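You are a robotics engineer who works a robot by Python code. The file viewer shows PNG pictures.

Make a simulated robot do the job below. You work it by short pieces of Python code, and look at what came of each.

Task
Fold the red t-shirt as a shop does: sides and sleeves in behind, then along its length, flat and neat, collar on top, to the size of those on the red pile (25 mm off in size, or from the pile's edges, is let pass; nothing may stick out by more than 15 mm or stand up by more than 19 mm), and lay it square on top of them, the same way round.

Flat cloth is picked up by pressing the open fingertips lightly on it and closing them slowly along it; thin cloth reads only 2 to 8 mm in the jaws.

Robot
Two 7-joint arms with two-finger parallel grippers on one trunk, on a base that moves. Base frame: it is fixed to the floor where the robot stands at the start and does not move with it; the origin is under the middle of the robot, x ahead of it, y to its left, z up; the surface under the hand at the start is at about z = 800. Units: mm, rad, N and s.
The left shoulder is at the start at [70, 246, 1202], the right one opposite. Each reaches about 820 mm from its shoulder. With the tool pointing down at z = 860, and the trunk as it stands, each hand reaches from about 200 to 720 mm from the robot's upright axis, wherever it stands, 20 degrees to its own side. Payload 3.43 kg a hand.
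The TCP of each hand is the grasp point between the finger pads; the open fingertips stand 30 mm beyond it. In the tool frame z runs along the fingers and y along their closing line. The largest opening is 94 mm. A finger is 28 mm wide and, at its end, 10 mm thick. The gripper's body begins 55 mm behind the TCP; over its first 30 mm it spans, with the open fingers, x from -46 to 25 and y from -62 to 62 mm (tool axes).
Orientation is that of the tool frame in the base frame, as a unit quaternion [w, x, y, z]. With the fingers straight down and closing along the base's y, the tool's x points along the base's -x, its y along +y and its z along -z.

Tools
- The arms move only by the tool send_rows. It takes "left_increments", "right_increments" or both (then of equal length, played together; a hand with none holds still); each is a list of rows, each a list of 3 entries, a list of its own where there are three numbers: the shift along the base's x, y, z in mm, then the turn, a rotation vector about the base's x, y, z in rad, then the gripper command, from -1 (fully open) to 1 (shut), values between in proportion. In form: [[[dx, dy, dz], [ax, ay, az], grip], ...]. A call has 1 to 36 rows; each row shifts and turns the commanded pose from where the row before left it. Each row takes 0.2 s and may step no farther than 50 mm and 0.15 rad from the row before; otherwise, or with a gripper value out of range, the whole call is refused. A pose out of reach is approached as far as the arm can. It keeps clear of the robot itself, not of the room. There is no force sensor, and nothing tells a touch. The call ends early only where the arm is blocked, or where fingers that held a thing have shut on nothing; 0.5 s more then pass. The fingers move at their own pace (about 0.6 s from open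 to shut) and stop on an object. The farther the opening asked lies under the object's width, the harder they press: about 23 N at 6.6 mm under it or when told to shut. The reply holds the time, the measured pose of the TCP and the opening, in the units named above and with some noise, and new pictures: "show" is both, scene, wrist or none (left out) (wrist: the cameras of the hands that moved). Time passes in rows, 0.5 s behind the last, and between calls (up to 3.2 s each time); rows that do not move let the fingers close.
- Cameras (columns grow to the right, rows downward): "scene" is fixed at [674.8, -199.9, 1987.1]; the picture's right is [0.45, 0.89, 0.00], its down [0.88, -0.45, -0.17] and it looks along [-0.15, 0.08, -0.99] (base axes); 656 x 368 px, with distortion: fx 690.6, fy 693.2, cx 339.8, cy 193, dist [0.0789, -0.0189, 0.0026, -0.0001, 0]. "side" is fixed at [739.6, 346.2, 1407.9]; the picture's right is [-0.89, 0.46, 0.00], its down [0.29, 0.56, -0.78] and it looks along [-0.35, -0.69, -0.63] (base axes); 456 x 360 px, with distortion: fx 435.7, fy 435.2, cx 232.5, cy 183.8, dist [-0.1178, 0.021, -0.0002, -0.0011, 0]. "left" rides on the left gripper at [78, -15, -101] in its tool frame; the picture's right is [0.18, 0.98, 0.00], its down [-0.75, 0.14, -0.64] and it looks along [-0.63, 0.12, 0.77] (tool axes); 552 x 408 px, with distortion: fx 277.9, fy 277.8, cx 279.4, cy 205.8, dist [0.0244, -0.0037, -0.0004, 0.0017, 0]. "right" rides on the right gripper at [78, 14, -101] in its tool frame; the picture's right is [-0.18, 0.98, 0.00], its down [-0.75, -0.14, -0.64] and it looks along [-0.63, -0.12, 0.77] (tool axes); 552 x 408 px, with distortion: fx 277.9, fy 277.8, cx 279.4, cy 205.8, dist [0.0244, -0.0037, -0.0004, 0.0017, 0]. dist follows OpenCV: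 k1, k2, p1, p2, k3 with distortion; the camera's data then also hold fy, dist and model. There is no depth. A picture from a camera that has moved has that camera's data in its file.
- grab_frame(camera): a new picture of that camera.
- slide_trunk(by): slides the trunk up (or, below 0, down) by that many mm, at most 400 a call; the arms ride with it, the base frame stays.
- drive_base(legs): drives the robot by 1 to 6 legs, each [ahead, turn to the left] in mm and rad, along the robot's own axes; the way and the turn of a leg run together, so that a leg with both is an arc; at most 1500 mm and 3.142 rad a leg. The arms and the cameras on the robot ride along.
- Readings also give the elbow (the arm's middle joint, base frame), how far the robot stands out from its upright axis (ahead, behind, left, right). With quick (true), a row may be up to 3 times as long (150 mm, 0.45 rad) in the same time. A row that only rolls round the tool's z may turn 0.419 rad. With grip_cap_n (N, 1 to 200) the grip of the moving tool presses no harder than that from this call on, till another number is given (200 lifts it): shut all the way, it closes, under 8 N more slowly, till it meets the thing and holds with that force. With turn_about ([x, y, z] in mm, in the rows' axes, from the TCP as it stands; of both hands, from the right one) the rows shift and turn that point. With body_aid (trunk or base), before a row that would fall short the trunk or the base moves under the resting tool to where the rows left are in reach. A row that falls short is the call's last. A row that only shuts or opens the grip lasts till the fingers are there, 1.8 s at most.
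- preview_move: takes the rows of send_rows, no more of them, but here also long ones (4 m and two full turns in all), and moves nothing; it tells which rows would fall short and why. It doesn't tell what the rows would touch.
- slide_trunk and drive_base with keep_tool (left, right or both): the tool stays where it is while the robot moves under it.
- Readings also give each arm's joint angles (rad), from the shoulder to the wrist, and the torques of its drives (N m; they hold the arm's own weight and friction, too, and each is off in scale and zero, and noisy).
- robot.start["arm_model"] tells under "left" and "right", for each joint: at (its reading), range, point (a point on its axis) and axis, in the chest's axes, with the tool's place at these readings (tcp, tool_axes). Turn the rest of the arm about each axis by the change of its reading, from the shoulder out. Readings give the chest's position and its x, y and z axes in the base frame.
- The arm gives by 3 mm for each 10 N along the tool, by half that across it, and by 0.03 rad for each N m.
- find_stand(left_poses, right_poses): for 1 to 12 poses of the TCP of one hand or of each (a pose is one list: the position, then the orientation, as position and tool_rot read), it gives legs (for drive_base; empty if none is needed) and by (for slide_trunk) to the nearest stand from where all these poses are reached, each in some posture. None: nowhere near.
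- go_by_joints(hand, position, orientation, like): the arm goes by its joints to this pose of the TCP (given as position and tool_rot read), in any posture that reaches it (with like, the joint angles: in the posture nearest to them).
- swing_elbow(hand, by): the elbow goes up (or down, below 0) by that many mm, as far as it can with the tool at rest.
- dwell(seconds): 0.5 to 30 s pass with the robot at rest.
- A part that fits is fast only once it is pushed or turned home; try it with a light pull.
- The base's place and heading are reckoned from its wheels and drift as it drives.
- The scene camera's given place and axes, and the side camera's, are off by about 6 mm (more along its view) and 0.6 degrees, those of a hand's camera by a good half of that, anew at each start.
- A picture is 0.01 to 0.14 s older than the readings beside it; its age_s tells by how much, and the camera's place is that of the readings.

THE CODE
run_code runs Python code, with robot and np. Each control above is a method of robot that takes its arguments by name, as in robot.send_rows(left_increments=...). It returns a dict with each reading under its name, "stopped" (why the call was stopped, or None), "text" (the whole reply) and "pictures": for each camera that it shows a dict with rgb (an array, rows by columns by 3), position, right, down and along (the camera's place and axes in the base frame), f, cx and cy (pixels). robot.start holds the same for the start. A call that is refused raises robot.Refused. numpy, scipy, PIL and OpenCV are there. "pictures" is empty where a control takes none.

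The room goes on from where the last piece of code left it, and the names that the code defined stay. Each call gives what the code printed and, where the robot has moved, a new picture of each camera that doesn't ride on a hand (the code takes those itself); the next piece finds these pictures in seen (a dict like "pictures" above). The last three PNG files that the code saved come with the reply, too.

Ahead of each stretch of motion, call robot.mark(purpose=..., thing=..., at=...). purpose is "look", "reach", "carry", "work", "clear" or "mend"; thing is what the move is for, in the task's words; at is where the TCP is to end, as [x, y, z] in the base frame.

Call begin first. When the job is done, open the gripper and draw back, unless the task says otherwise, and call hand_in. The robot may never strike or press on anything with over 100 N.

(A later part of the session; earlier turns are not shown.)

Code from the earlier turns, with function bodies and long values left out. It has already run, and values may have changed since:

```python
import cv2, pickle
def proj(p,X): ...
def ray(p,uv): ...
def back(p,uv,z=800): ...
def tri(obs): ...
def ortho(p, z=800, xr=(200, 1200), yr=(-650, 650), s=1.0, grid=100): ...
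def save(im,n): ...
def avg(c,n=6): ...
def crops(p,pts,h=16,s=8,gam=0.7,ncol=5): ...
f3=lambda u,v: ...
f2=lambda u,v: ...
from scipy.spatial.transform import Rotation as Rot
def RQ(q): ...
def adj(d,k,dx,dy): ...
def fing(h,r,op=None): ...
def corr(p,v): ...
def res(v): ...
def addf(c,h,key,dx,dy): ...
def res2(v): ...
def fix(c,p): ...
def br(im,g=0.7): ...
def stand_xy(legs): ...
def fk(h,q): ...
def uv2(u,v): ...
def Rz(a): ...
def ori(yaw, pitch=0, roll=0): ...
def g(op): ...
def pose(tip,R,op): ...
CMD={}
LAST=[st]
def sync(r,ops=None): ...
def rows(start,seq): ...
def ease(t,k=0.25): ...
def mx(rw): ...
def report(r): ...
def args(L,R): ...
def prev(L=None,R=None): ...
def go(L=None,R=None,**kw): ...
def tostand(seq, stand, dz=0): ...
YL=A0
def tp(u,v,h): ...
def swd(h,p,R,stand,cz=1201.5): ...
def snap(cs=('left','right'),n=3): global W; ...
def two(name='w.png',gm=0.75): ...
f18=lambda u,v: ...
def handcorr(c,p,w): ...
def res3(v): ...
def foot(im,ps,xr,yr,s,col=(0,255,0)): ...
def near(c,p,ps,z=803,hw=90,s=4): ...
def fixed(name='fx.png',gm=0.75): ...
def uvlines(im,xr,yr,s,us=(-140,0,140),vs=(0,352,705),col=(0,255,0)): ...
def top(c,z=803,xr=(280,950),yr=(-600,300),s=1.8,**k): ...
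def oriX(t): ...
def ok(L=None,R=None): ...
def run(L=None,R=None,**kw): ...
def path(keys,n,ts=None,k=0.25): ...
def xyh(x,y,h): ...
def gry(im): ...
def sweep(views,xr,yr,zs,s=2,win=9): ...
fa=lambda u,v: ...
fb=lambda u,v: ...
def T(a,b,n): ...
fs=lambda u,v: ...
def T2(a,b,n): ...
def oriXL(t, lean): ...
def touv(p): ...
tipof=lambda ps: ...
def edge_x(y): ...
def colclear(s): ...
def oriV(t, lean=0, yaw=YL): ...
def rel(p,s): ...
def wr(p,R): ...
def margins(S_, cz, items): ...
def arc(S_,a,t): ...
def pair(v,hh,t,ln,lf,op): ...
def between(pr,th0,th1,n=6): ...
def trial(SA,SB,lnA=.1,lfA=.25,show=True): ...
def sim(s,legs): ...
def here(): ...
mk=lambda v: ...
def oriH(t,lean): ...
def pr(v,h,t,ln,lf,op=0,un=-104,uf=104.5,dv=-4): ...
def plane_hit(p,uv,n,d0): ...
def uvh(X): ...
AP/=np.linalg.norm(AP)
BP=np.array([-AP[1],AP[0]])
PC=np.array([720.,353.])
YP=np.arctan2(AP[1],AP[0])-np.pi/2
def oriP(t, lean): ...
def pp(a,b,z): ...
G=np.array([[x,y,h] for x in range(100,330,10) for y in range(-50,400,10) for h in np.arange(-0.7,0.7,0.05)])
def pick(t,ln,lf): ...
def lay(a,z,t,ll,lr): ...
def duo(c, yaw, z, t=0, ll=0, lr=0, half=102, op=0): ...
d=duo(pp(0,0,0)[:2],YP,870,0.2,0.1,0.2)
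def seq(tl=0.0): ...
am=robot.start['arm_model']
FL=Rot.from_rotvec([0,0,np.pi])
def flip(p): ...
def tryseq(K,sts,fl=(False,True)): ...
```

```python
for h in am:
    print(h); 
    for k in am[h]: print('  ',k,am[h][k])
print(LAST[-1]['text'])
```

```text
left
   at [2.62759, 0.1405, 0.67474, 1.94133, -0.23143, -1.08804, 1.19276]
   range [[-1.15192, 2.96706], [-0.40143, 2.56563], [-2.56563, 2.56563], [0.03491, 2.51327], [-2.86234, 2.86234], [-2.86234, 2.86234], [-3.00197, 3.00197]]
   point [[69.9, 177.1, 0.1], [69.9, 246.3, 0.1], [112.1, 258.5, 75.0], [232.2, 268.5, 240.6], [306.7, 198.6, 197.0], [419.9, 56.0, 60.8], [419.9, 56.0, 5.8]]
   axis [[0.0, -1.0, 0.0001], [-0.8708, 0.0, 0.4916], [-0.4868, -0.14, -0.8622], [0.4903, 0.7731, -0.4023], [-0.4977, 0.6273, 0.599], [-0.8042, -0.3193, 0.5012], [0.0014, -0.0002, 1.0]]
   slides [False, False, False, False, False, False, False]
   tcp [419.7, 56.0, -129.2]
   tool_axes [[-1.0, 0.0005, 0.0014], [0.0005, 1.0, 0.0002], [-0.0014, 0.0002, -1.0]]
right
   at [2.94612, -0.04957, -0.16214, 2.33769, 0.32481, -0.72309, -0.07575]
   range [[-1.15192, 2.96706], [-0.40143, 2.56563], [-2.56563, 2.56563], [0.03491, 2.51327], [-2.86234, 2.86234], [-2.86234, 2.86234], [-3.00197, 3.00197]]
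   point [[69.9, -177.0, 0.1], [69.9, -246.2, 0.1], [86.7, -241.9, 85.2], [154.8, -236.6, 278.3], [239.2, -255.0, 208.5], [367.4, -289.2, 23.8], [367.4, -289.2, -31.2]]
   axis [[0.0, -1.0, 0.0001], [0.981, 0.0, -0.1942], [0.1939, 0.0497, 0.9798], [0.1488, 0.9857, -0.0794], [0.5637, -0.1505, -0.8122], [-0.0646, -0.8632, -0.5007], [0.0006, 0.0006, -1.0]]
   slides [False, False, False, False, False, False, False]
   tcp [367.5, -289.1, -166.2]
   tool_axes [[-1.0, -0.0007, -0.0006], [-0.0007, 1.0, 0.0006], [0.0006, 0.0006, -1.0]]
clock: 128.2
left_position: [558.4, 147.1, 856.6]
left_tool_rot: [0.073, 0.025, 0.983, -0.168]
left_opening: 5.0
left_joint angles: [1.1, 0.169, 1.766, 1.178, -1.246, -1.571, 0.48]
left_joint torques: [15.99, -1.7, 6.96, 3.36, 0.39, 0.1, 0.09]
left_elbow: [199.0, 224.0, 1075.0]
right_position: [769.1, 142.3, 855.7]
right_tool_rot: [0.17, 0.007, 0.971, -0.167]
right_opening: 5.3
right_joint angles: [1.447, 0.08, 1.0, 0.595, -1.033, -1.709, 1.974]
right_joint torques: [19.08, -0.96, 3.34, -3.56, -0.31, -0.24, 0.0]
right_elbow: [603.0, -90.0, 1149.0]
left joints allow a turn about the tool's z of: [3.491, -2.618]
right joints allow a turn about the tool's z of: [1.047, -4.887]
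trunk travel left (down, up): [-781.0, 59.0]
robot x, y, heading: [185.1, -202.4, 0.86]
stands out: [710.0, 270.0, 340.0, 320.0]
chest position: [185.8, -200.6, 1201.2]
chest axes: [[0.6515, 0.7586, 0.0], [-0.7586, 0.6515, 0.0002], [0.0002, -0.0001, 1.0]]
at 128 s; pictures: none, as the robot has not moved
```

```python
import time,itertools,re
def seq2(th=0,ll=0.3,lr=-0.2,a0=-385):
    K=[duo(uv2(4,385),YL,900,0,0.1,0.2),duo(uv2(4,385),YL,815,0,0.1,0.2),duo(uv2(4,520),YL,1000,0,0.15,0.25),duo(uv2(0,640),YL-0.12,1140,th*0.3,0.2,0.3),duo((585,195),-0.5,1232,th*0.6,(0.2+ll)/2,0.25),
       duo((490,290),-1.0,1232,th,ll,(0.25+lr)/2),duo((400,365),-1.45,1232,th,ll,lr),duo(pp(a0,0,0)[:2],YP,1212,th,ll,lr),duo(pp(-300,0,0)[:2],YP,1140,th*0.7,ll*0.8,lr),duo(pp(-200,0,0)[:2],YP,1050,th*0.3,ll*0.5,lr)]
    return K
def one(h,K,sts,f,dz=0):
    sts=[sts]*len(K) if np.ndim(sts)==1 else sts
    i=0 if h=='left' else 1
    S=[tostand([flip(k[i]) if f else k[i]],s,dz)[0] for k,s in zip(K,sts)]
    c=CMD[h]; e=S[0]; ld=[]
    for a in (0.33,0.66):
        yaw0=np.arctan2(*c[1].apply([-1,0,0])[[1,0]]); yaw1=np.arctan2(*e[1].apply([-1,0,0])[[1,0]])
        dy=(yaw1-yaw0)%(2*np.pi) if f else (yaw1-yaw0+np.pi)%(2*np.pi)-np.pi
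        ld.append(pose(tipof(c)*(1-a)+tipof(e)*a+[0,0,80],ori(yaw0+a*dy),0))
    return ld+S
def both(K,sts,fl,dz=0):
    a=args(one('left',K,sts,fl[0],dz),one('right',K,sts,fl[1],dz))
    try: t=robot.preview_move(**a)['text']
    except Exception as e: t=str(e)
    t=t.replace('; with body_aid the robot looks for a place from which the rows are in reach','').replace(' (1 is at the shoulder)','').replace(' hand would fall short','').replace('\n',' | ')
    return re.sub(r'; (another|the last pose|no clear)[^)]*','',t)
t0=time.time()
for st in [(150,-30,0.25),(110,-20,0.3),(130,30,0.1)]:
    for th,ll,lr,fl in [(0,0.45,-0.1,(0,0)),(-0.35,0.4,0,(0,0)),(0,0.45,-0.1,(0,1)),(-0.35,0.4,0,(0,1))]:
        print(st,th,ll,lr,fl,both(seq2(th,ll,lr),st,fl,50))
print(time.time()-t0)
```

```text
(150, -30, 0.25) 0 0.45 -0.1 (0, 0) right: row 9, 10, 11, 12 (row 9: the arm would meet the robot's body; short by 133.0 mm and 0.454 rad)
(150, -30, 0.25) -0.35 0.4 0 (0, 0) right: row 9, 10, 11, 12 (row 9: the arm would meet the robot's body; short by 111.0 mm and 0.314 rad)
(150, -30, 0.25) 0 0.45 -0.1 (0, 1) right: row 10, 11 (row 10: the arm would meet the robot's body; short by 83.0 mm and 0.209 rad)
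(150, -30, 0.25) -0.35 0.4 0 (0, 1) right: row 9, 10, 11, 12 (row 9: the arm would meet the robot's body; short by 36.0 mm and 0.105 rad)
(110, -20, 0.3) 0 0.45 -0.1 (0, 0) left: row 3, 4 (row 3: the arm would meet the robot's body; short by 9.0 mm and 0.017 rad) | right: row 9, 10, 11, 12 (row 9: the arm would meet the robot's body; short by 88.0 mm and 0.297 rad)
(110, -20, 0.3) -0.35 0.4 0 (0, 0) left: row 3, 4 (row 3: the arm would meet the robot's body; short by 9.0 mm and 0.017 rad) | right: row 9, 10, 11, 12 (row 9: the arm would meet the robot's body; short by 83.0 mm and 0.244 rad)
(110, -20, 0.3) 0 0.45 -0.1 (0, 1) left: row 3, 4 (row 3: the arm would meet the robot's body; short by 10.0 mm and 0.017 rad) | right: row 10 (row 10: the arm would meet the robot's body; short by 9.0 mm and 0.017 rad)
(110, -20, 0.3) -0.35 0.4 0 (0, 1) left: row 3, 4 (row 3: the arm would meet the robot's body; short by 10.0 mm and 0.017 rad) | right: row 10, 11 (row 10: the arm would meet the robot's body; short by 83.0 mm and 0.209 rad)
(130, 30, 0.1) 0 0.45 -0.1 (0, 0) right: row 9, 10, 11, 12 (row 9: the arm would meet the robot's body; short by 95.0 mm and 0.332 rad)
(130, 30, 0.1) -0.35 0.4 0 (0, 0) right: row 9, 10, 11, 12 (row 9: the arm would meet the robot's body; short by 68.0 mm and 0.192 rad)
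(130, 30, 0.1) 0 0.45 -0.1 (0, 1) right: row 10, 11 (row 10: the arm would meet the robot's body; short by 36.0 mm and 0.087 rad)
(130, 30, 0.1) -0.35 0.4 0 (0, 1) right: row 10, 11, 12 (row 10: the arm would meet the robot's body; short by 95.0 mm and 0.244 rad)
7.62260890007019
at 128 s; pictures: scene, side
```

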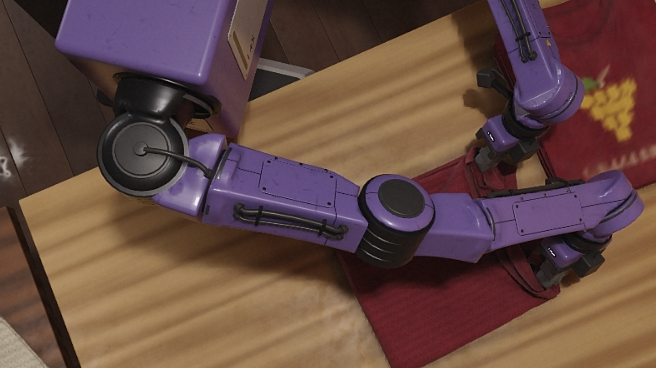

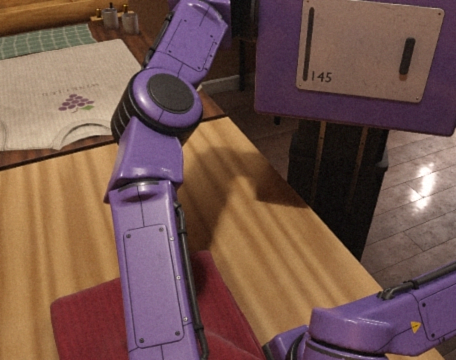

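```python
def seq3(S1,S2,th=0,ll=0.35,lr=-0.3,te=0.1,a0=-385,vt=560):
    A=[duo(uv2(4,385),YL,900,0,0.1,0.15),duo(uv2(4,385),YL,815,0,0.1,0.15),duo(uv2(0,470),YL,1000,0,0.15,0.15),duo(uv2(-15,vt),YL-0.15,1180,th*0.4,0.2,0.1)]
    # carry pose = touch-down pose (raised) as the robot has it at S2
    td=duo(pp(a0,0,0)[:2],YP,1235,th,ll,lr)
    T=Rz(S1[2]-S2[2]); c2=pp(a0,0,0)-np.r_[S2[:2],0]; c1=(T.apply(c2)+np.r_[S1[:2],0])[:2]; y1=YP+S1[2]-S2[2]
    c0=uv2(-15,vt)
    A+=[duo(c0*(1-a)+c1*a,(YL-0.15)*(1-a)+y1*a,1235,th*(0.4+0.6*a),0.2+(ll-0.2)*a,0.1+(lr-0.1)*a) for a in (0.33,0.66,1)]
    B=[duo(pp(a0,0,0)[:2],YP,1205,th,ll,lr),duo(pp(-290,0,0)[:2],YP,1130,th*0.7,ll*0.9,lr*0.9),duo(pp(-150,0,0)[:2],YP,1000,th*0.3,ll*0.6,lr*0.6),duo(pp(-12,0,0)[:2],YP,875,te,0.15,-0.15)]
    return A+B,[S1]*len(A)+[S2]*len(B),c1
for S1,S2 in [((230,200,-0.35),(70,270,0.1)),((230,220,-0.4),(90,300,-0.05)),((230,220,-0.4),(50,300,-0.05))]:
    for th,ll,lr,te in [(0,0.4,-0.4,0),(-0.3,0.4,-0.4,0),(0,0.2,-0.2,0)]:
        K,sts,c1=seq3(S1,S2,th,ll,lr,te)
        print(S1,S2,th,ll,lr,np.round(c1),[round(swd(h,*K[-1][i][:2],S2)) for i,h in enumerate(('left','right'))],both(K,sts,(0,0),0))
```

```text
(230, 200, -0.35) (70, 270, 0.1) 0 0.4 -0.4 [526. 198.] [619, 572] right: row 9, 10, 11 (row 9: joint 1, 7 at its end; short by 42.0 mm and 0.227 rad)
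(230, 200, -0.35) (70, 270, 0.1) -0.3 0.4 -0.4 [526. 198.] [619, 572] right: row 9, 10, 11 (row 9: joint 1, 7 at its end; short by 61.0 mm and 0.297 rad)
(230, 200, -0.35) (70, 270, 0.1) 0 0.2 -0.2 [526. 198.] [619, 572] right: row 9, 10, 11 (row 9: joint 1, 7 at its end; short by 52.0 mm and 0.279 rad)
(230, 220, -0.4) (90, 300, -0.05) 0 0.4 -0.4 [496. 226.] [564, 581] right: row 9, 10, 11 (row 9: joint 1, 7 at its end; short by 29.0 mm and 0.14 rad)
(230, 220, -0.4) (90, 300, -0.05) -0.3 0.4 -0.4 [496. 226.] [564, 581] left: row 10, 11 (row 10: joint 4 at its end; short by 16.0 mm and 0.0 rad) | right: row 9, 10, 11 (row 9: joint 1, 7 at its end; short by 49.0 mm and 0.209 rad)
(230, 220, -0.4) (90, 300, -0.05) 0 0.2 -0.2 [496. 226.] [564, 581] right: row 9, 10, 11 (row 9: joint 1, 7 at its end; short by 43.0 mm and 0.192 rad)
(230, 220, -0.4) (50, 300, -0.05) 0 0.4 -0.4 [533. 212.] [603, 619] right: row 9, 10 (row 9: joint 1, 7 at its end; short by 12.0 mm and 0.052 rad)
(230, 220, -0.4) (50, 300, -0.05) -0.3 0.4 -0.4 [533. 212.] [603, 619] right: row 9, 10, 11 (row 9: joint 1, 7 at its end; short by 32.0 mm and 0.157 rad)
(230, 220, -0.4) (50, 300, -0.05) 0 0.2 -0.2 [533. 212.] [603, 619] right: row 9, 10 (row 9: joint 1, 7 at its end; short by 25.0 mm and 0.122 rad)
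at 128 s; pictures: scene, side
```

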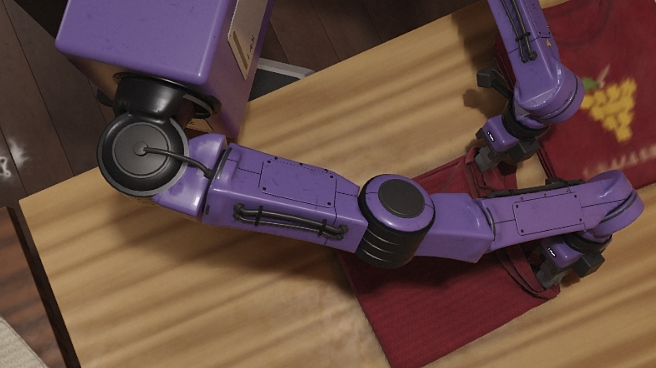

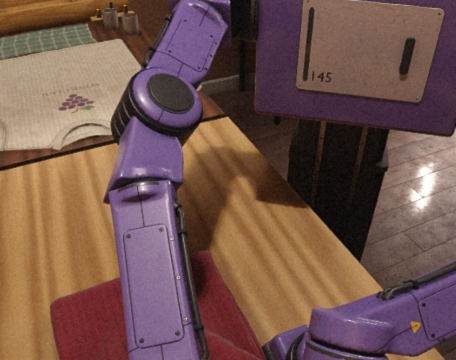

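```python
for S1,S2 in [((230,200,-0.35),(80,270,0.05)),((230,220,-0.4),(90,300,-0.05)),((230,220,-0.4),(85,330,-0.11)),((220,160,-0.3),(70,220,0.12))]:
    for th,ll,lr,te,fl,dz in [(0,0.3,-0.3,0.1,(0,1),0),(0,0.3,-0.3,0.1,(0,0),55),(0.15,0.3,-0.45,0.1,(0,0),30)]:
        K,sts,c1=seq3(S1,S2,th,ll,lr,te)
        print(S1,S2,th,ll,lr,fl,dz,[round(swd(h,*K[-1][i][:2],S2)) for i,h in enumerate(('left','right'))],both(K,sts,fl,dz))
```

```text
(230, 200, -0.35) (80, 270, 0.05) 0 0.3 -0.3 (0, 1) 0 [618, 594] every row is in reach
(230, 200, -0.35) (80, 270, 0.05) 0 0.3 -0.3 (0, 0) 55 [618, 594] left: row 4, 13 (row 4: the arm would meet the robot's body; short by 15.0 mm and 0.0 rad) | right: row 9, 10, 11 (row 9: joint 1, 7 at its end; short by 33.0 mm and 0.175 rad)
(230, 200, -0.35) (80, 270, 0.05) 0.15 0.3 -0.45 (0, 0) 30 [618, 594] right: row 9, 10 (row 9: joint 1, 7 at its end; short by 18.0 mm and 0.087 rad)
(230, 220, -0.4) (90, 300, -0.05) 0 0.3 -0.3 (0, 1) 0 [586, 601] every row is in reach
(230, 220, -0.4) (90, 300, -0.05) 0 0.3 -0.3 (0, 0) 55 [586, 601] left: row 4, 10 (row 4: the arm would meet the robot's body; short by 25.0 mm and 0.0 rad) | right: row 9, 10 (row 9: joint 1, 7 at its end; short by 24.0 mm and 0.105 rad)
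(230, 220, -0.4) (90, 300, -0.05) 0.15 0.3 -0.45 (0, 0) 30 [586, 601] right: row 9 (row 9: joint 1, 7 at its end; short by 8.0 mm and 0.035 rad)
(230, 220, -0.4) (85, 330, -0.11) 0 0.3 -0.3 (0, 1) 0 [580, 613] every row is in reach
(230, 220, -0.4) (85, 330, -0.11) 0 0.3 -0.3 (0, 0) 55 [580, 613] left: row 4, 10, 11 (row 4: the arm would meet the robot's body; short by 25.0 mm and 0.0 rad) | right: row 9, 10 (row 9: joint 1, 7 at its end; short by 13.0 mm and 0.052 rad)
(230, 220, -0.4) (85, 330, -0.11) 0.15 0.3 -0.45 (0, 0) 30 [580, 613] every row is in reach
(220, 160, -0.3) (70, 220, 0.12) 0 0.3 -0.3 (0, 1) 0 [644, 604] left: row 13 (row 13: the arm is stretched; short by 20.0 mm and 0.017 rad)
(220, 160, -0.3) (70, 220, 0.12) 0 0.3 -0.3 (0, 0) 55 [644, 604] left: row 13 (row 13: the arm is stretched; short by 31.0 mm and 0.017 rad) | right: row 9, 10, 11 (row 9: joint 1, 7 at its end; short by 33.0 mm and 0.175 rad)
(220, 160, -0.3) (70, 220, 0.12) 0.15 0.3 -0.45 (0, 0) 30 [644, 604] left: row 13 (row 13: the arm is stretched; short by 27.0 mm and 0.017 rad) | right: row 9, 10 (row 9: joint 1, 7 at its end; short by 18.0 mm and 0.087 rad)
at 128 s; pictures: scene, side
```

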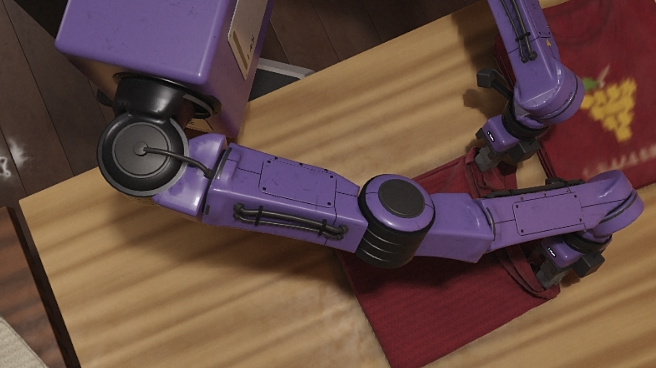

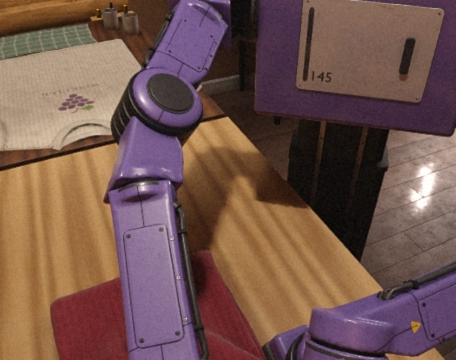

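```python
def yawoff(p,a): return pose(tipof(p),Rz(a)*p[1],p[2])
for S1,S2 in [((230,220,-0.4),(90,300,-0.05)),((230,200,-0.35),(80,280,0.0))]:
    for off in (0.25,0.4):
        K,sts,c1=seq3(S1,S2,0,0.3,-0.35,0.1)
        w=[0,0,0,0,0.3,0.6,1,1,0.7,0.3,0]
        K=[(k[0],yawoff(k[1],off*a)) for k,a in zip(K,w)]
        print(S1,S2,off,both(K,sts,(0,0),0))
from scipy.optimize import minimize
def minclear(s,legs):
    m=1e9
    for a,t in legs:
        for f in np.linspace(0,1,12)[1:]: m=min(m,colclear(sim(s,[[a*f,t*f]])))
        s=sim(s,[[a,t]])
    return m
def plan(s0,s1,x0,clr=22):
    f=lambda x: sum(np.hypot(x[2*i]/300,x[2*i+1]/0.8) for i in range(len(x)//2))
    sc=np.tile([100,1],len(x0)//2)
    cons=[{'type':'eq','fun':lambda x:(sim(s0,(x*sc).reshape(-1,2))-np.array(s1))/[100,100,1]},{'type':'ineq','fun':lambda x:(minclear(s0,(x*sc).reshape(-1,2))-clr)/100}]
    o=minimize(lambda x:f(x*sc),np.array(x0,float)/sc,constraints=cons,method='SLSQP',options=dict(maxiter=300))
    legs=(o.x*sc).reshape(-1,2); return legs,o.fun,minclear(s0,legs),sim(s0,legs)
for x0 in ([-100,0.4,350,0.1,200,-1.7],[-150,0.3,400,-0.2,150,-1.4]):
    legs,c,m,e=plan(here(),(230,215,-0.4),x0); print(legs.round(2).tolist(),round(c,2),round(m),e.round(2))
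    s=here()
    for l in legs: s=sim(s,[l]); print('   ',s.round(2))
print(plan(np.array((230,215,-0.4)),(90,300,-0.05),[-100,-0.2,-50,0.5]))
```

```text
(230, 220, -0.4) (90, 300, -0.05) 0.25 every row is in reach
(230, 220, -0.4) (90, 300, -0.05) 0.4 every row is in reach
(230, 200, -0.35) (80, 280, 0.0) 0.25 every row is in reach
(230, 200, -0.35) (80, 280, 0.0) 0.4 every row is in reach
[[-189.36, 0.66], [533.9, 0.0], [121.14, -1.92]] 5.26 22 [230.  215.   -0.4]
    [ 116.95 -373.29    1.52]
    [142.54 159.99   1.52]
    [230.  215.   -0.4]
[[-189.35, 0.66], [533.9, 0.0], [121.13, -1.92]] 5.26 22 [230.  215.   -0.4]
    [ 116.95 -373.29    1.52]
    [142.55 160.     1.52]
    [230.  215.   -0.4]
(array([[-200.51328887,   -0.21252788],
       [  37.53859636,    0.56252788]]), np.float64(1.433444883648193), np.float64(82.49933722965679), array([ 90.00000001, 300.00000003,  -0.05      ]))
at 128 s; pictures: scene, side
```

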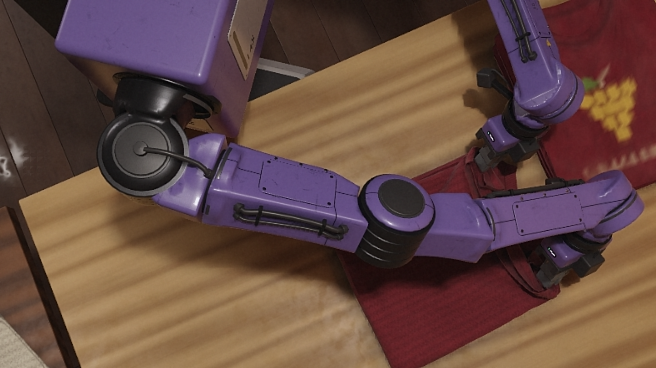

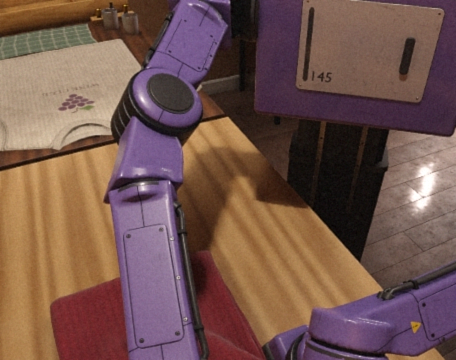

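```python
k1=pr(660,28,-0.24,0.15,0.35,un=-111,uf=106,dv=4)
print(swd('right',*k1[1][:2],here()))
L=path([CMD['left'],k1[0]],3); R=path([CMD['right'],k1[1]],3)
k2=pr(666,24,-0.2,0.13,0.3,op=18,un=-111,uf=106,dv=4)
L+=[k2[0],k2[0]]; R+=[k2[1],k2[1]]
k3=pr(678,21,-0.1,0.12,0.25,op=18,un=-111,uf=106,dv=5); k4=pr(690,21,-0.02,0.12,0.25,op=18,un=-111,uf=106,dv=8); k5=pr(694,45,0.05,0.12,0.25,op=18,un=-111,uf=106,dv=10); k6=pr(685,85,0.08,0.12,0.25,op=22,un=-113,uf=104,dv=8)
L2=[k[0] for k in(k3,k4,k5,k6)]; R2=[k[1] for k in(k3,k4,k5,k6)]
print([round(swd('right',*p[:2],here())) for p in R2])
prev(L+L2,R+R2)
```

```text
614.2610384704951
[614, 612, 599, 575]
{'left_increments': (np.float64(41.2), np.float64(0.101)), 'right_increments': (np.float64(41.7), np.float64(0.113))} every row is in reach
at 128 s; pictures: scene, side
```

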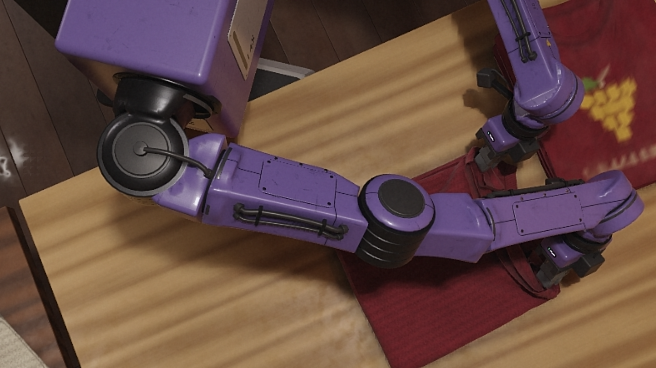

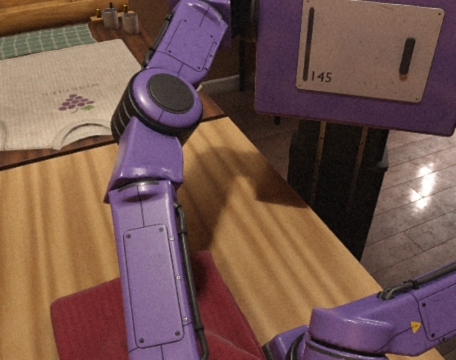

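```python
robot.mark(purpose='work',thing='red t-shirt',at=[float(x) for x in np.round(L[-1][0])])
r=run(L+L2[:2],R+R2[:2])
robot.mark(purpose='clear',thing='red t-shirt',at=[float(x) for x in np.round(L2[-1][0])])
r=run(L2[2:],R2[2:])
snap(('left','right','side','scene'),4)
two('w.png',0.65)
save(cv2.resize(br(W['scene']['rgb'][100:368,280:640]),None,fx=4,fy=4,interpolation=cv2.INTER_CUBIC),'scene.png')
save(np.hstack([top(c,815,(450,880),(-260,260),1.8) for c in('scene','left')]),'o.png')
```

```text
t 130.7 stopped None base [185.1, -202.3, 0.86] chest [186.0, -200.6, 1200.6]
left [560.7, 188.1, 849.6] err [ 0.4  0.3 -0.2] roterr [ 0.001 -0.002 -0.002] open 18.2 q [1.173, 0.155, 1.655, 1.194, -1.471, -1.578, 0.574] tau [15.89, -1.0, 7.27, 2.87, 0.0, 0.13, 0.07] elb [208.0, 227.0, 1090.0]
right [773.6, 186.3, 848.8] err [ 0.   0.5 -0.3] roterr [-0.001 -0.001  0.002] open 18.2 q [1.456, 0.14, 1.052, 0.625, -1.077, -1.365, 1.866] tau [20.04, 0.06, 3.68, -2.7, -0.16, -0.01, 0.1] elb [616.0, -100.0, 1153.0]
t 132.3 stopped None base [185.1, -202.4, 0.86] chest [185.8, -200.1, 1200.4]
left [557.6, 180.3, 913.3] err [-0.3  0.3 -0.4] roterr [-0.001  0.001 -0.   ] open 22.1 q [1.293, 0.188, 1.641, 1.363, -1.417, -1.724, 0.766] tau [15.23, -1.34, 8.25, 2.01, -0.02, 0.04, 0.02] elb [207.0, 241.0, 1123.0]
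right [770.8, 178.1, 912.7] err [-0.4  0.1 -0.3] roterr [0.002 0.002 0.001] open 22.4 q [1.634, 0.361, 1.093, 1.026, -1.161, -1.344, 2.026] tau [18.74, -0.34, 6.08, -2.72, -0.04, -0.13, 0.0] elb [660.0, -146.0, 1204.0]
at 132 s; pictures: scene, side, w.png, scene.png, o.png
```

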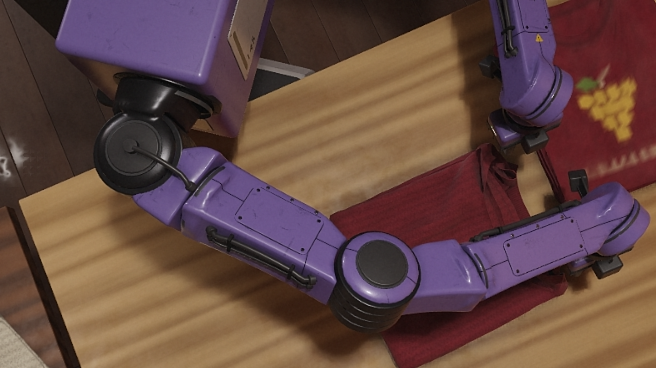

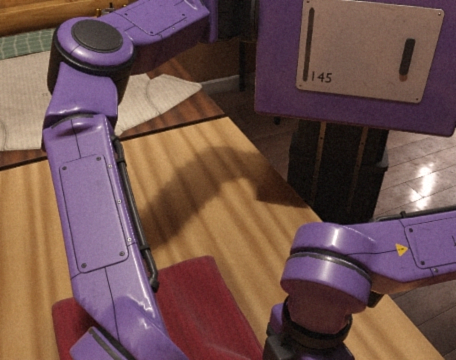

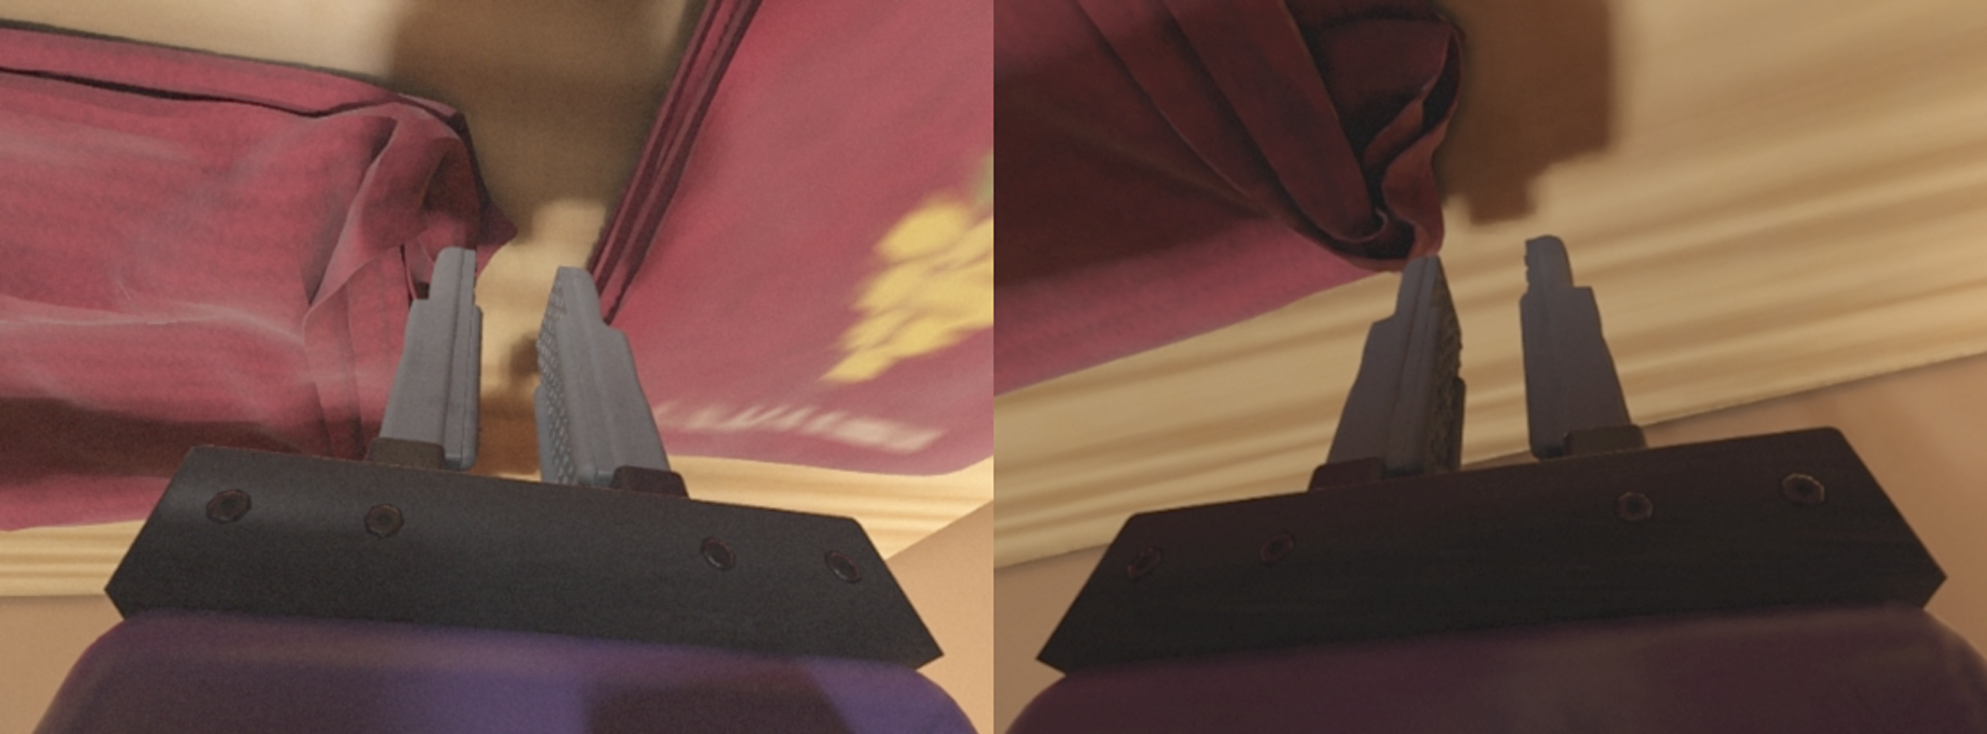

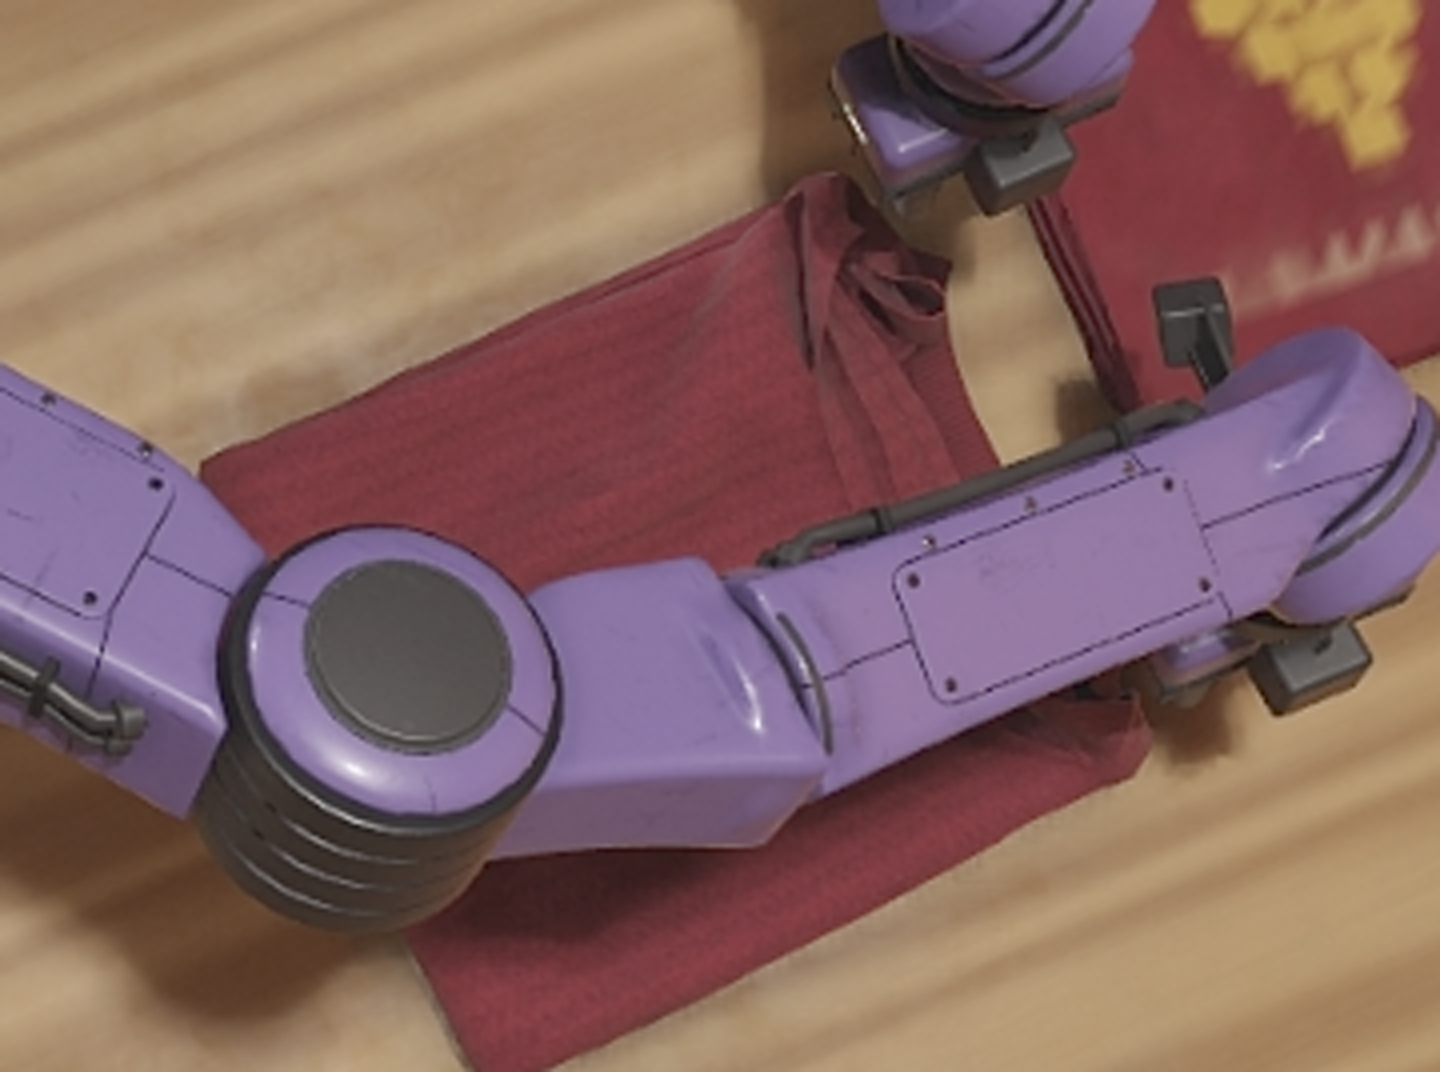

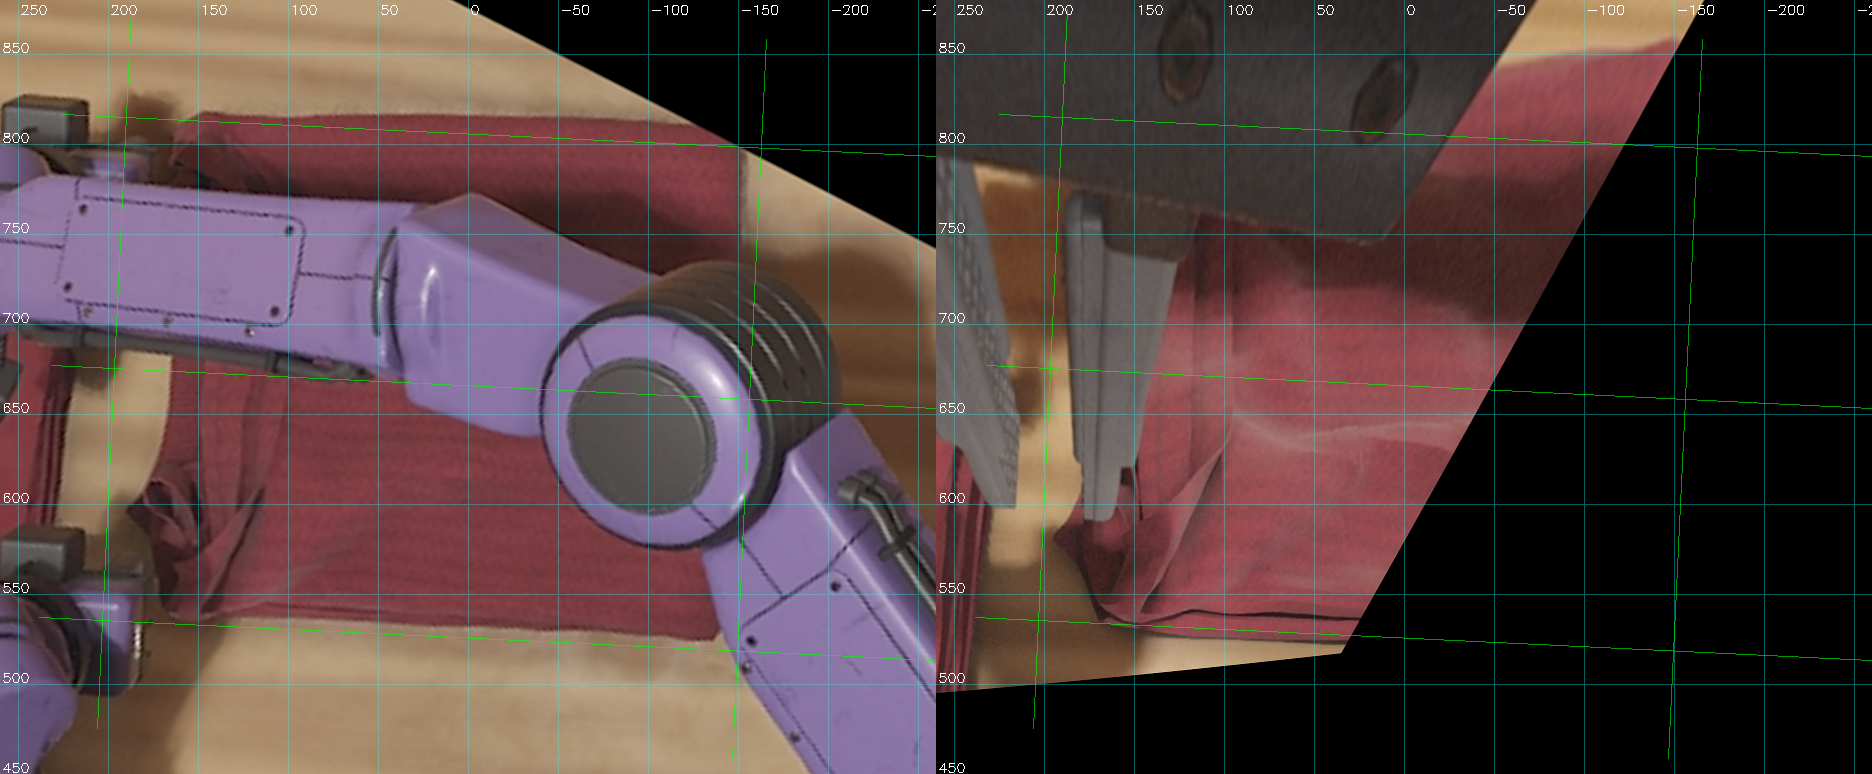

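```python
def rob(a,l,z,yaw,lean,op,st=None):
    st=here() if st is None else st
    p=Rz(st[2]).apply([a,l,0])+np.r_[st[:2],z]; return pose(p,ori(st[2]+yaw,lean),op)
eL=rob(390,10,975,-0.15,0.12,46); eR=rob(500,-215,975,-0.15,0.15,46)
print(tipof(eL),tipof(eR))
L=path([CMD['left'],eL],9); R=path([CMD['right'],eR],9)
robot.mark(purpose='clear',thing='red t-shirt',at=[float(x) for x in np.round(L[-1][0])])
r=run(L,R)
snap(('left','right','side','scene'),4)
two('w.png',0.65)
save(cv2.resize(br(W['scene']['rgb'][100:368,280:640]),None,fx=4,fy=4,interpolation=cv2.INTER_CUBIC),'scene.png')
save(np.hstack([top(c,818,(480,860),(-200,260),1.35) for c in('scene','left','right')]),'o.png')
```

```text
[432.67218696 101.98297421 975.        ] [674.9548851   38.54722579 975.        ]
t 134.7 stopped None base [185.1, -202.3, 0.86] chest [185.7, -200.5, 1201.3]
left [429.7, 99.6, 1004.7] err [-0.2 -0.  -0.1] roterr [-0.001 -0.002 -0.005] open 46.2 q [1.576, 0.464, 1.543, 2.058, -1.112, -1.852, 2.03] tau [12.82, 1.24, 8.32, 0.2, 0.02, 0.03, 0.09] elb [144.0, 287.0, 1202.0]
right [670.8, 36.0, 1004.8] err [-0.8  0.4  0.1] roterr [ 0.002 -0.005  0.001] open 46.2 q [1.953, 0.927, 1.11, 1.962, -1.114, -1.527, 1.6] tau [13.51, -1.49, 7.79, -0.93, 0.04, -0.1, 0.02] elb [703.0, -307.0, 1261.9]
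at 135 s; pictures: scene, side, w.png, scene.png, o.png
```

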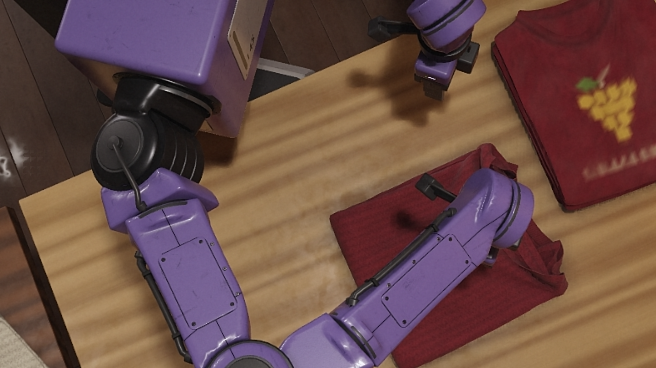

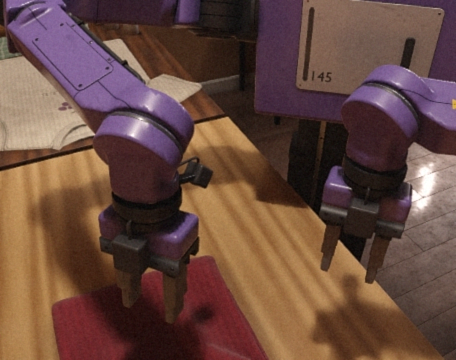

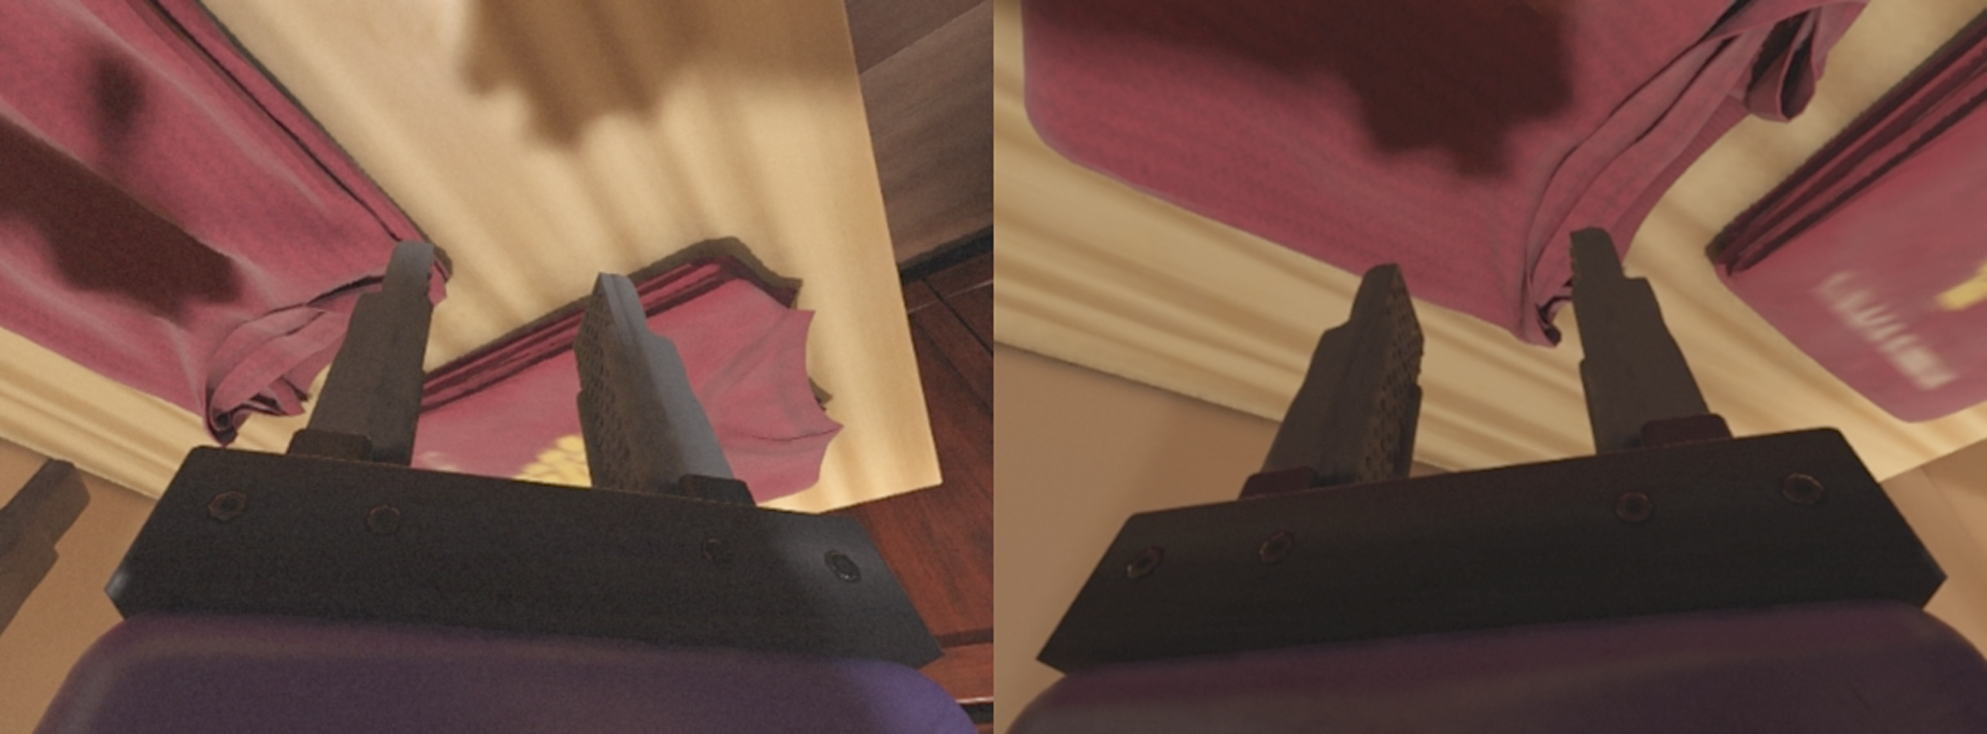

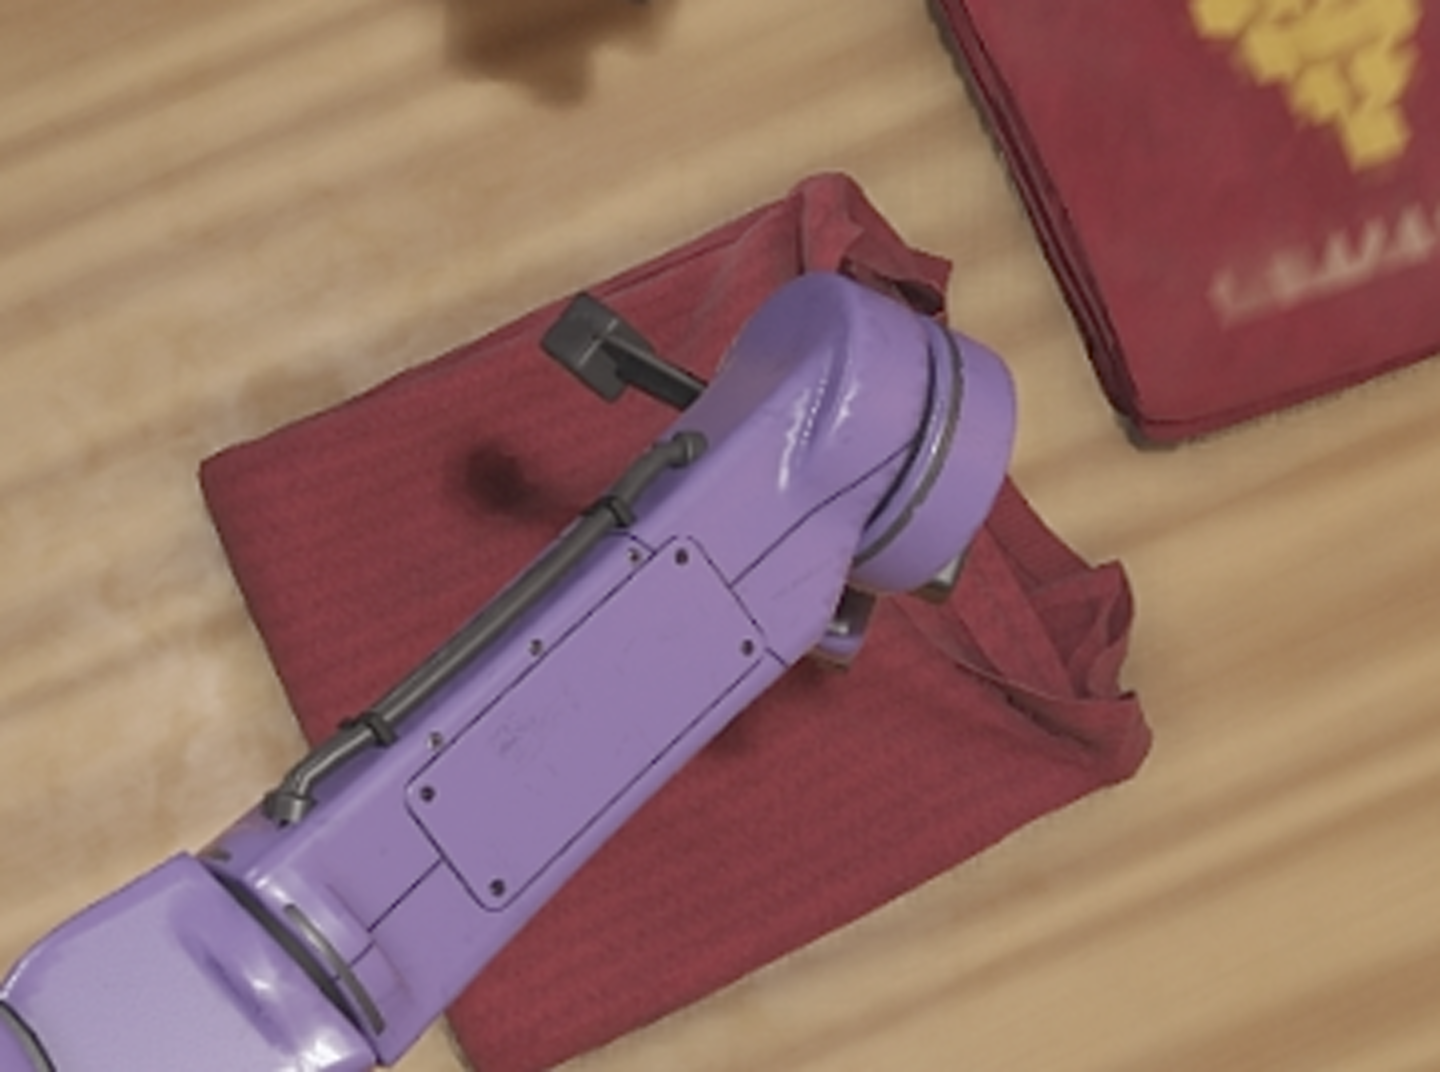

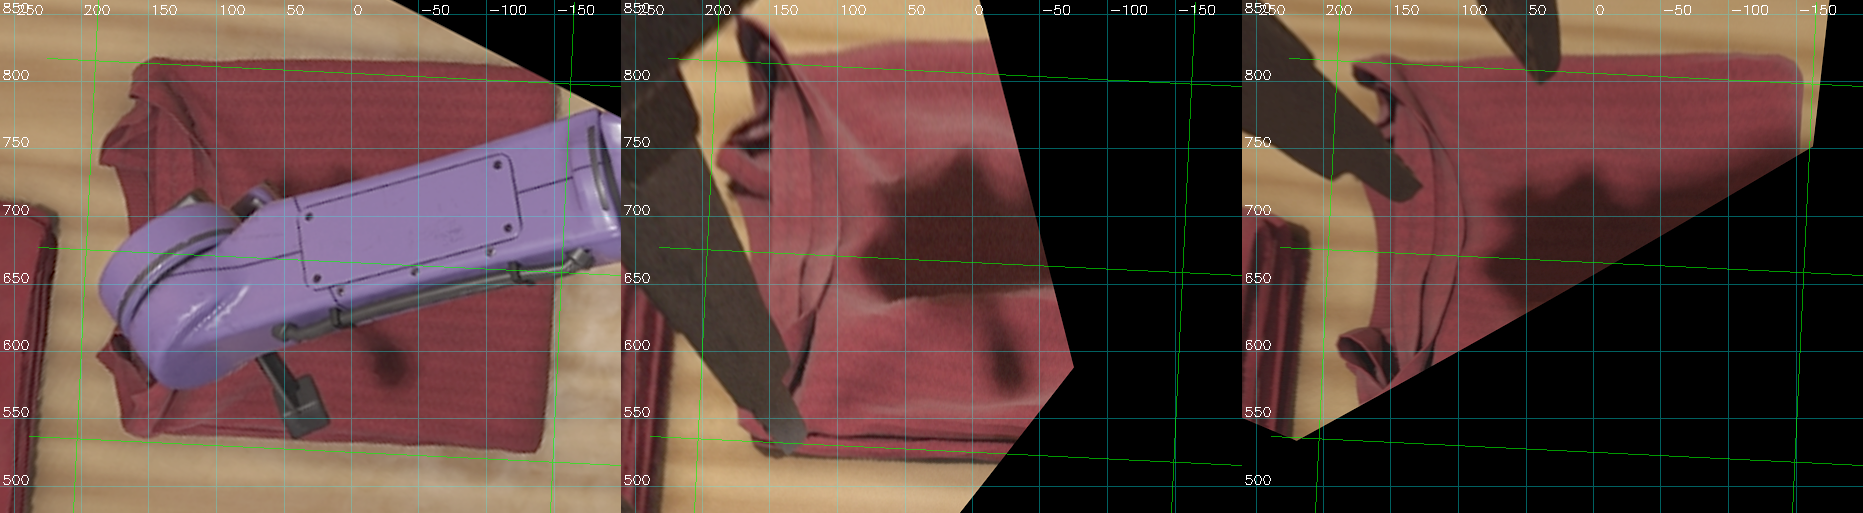

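```python
rows=[]
for z in (820,832):
    rows.append(np.hstack([br(ortho(W[c],z,(510,850),(30,230),2.8,20),0.6) for c in('scene','left','right')]))
save(rows[0],'o.png'); save(rows[1],'o2.png')
im=np.hstack([cv2.resize(br(W['left']['rgb'][110:260,90:270],0.6),None,fx=5,fy=5,interpolation=cv2.INTER_CUBIC),cv2.resize(br(W['right']['rgb'][0:200,270:500],0.6),None,fx=3.75,fy=3.75,interpolation=cv2.INTER_CUBIC)])
save(im,'z.png')
```

```text
at 135 s; pictures: o.png, o2.png, z.png
```

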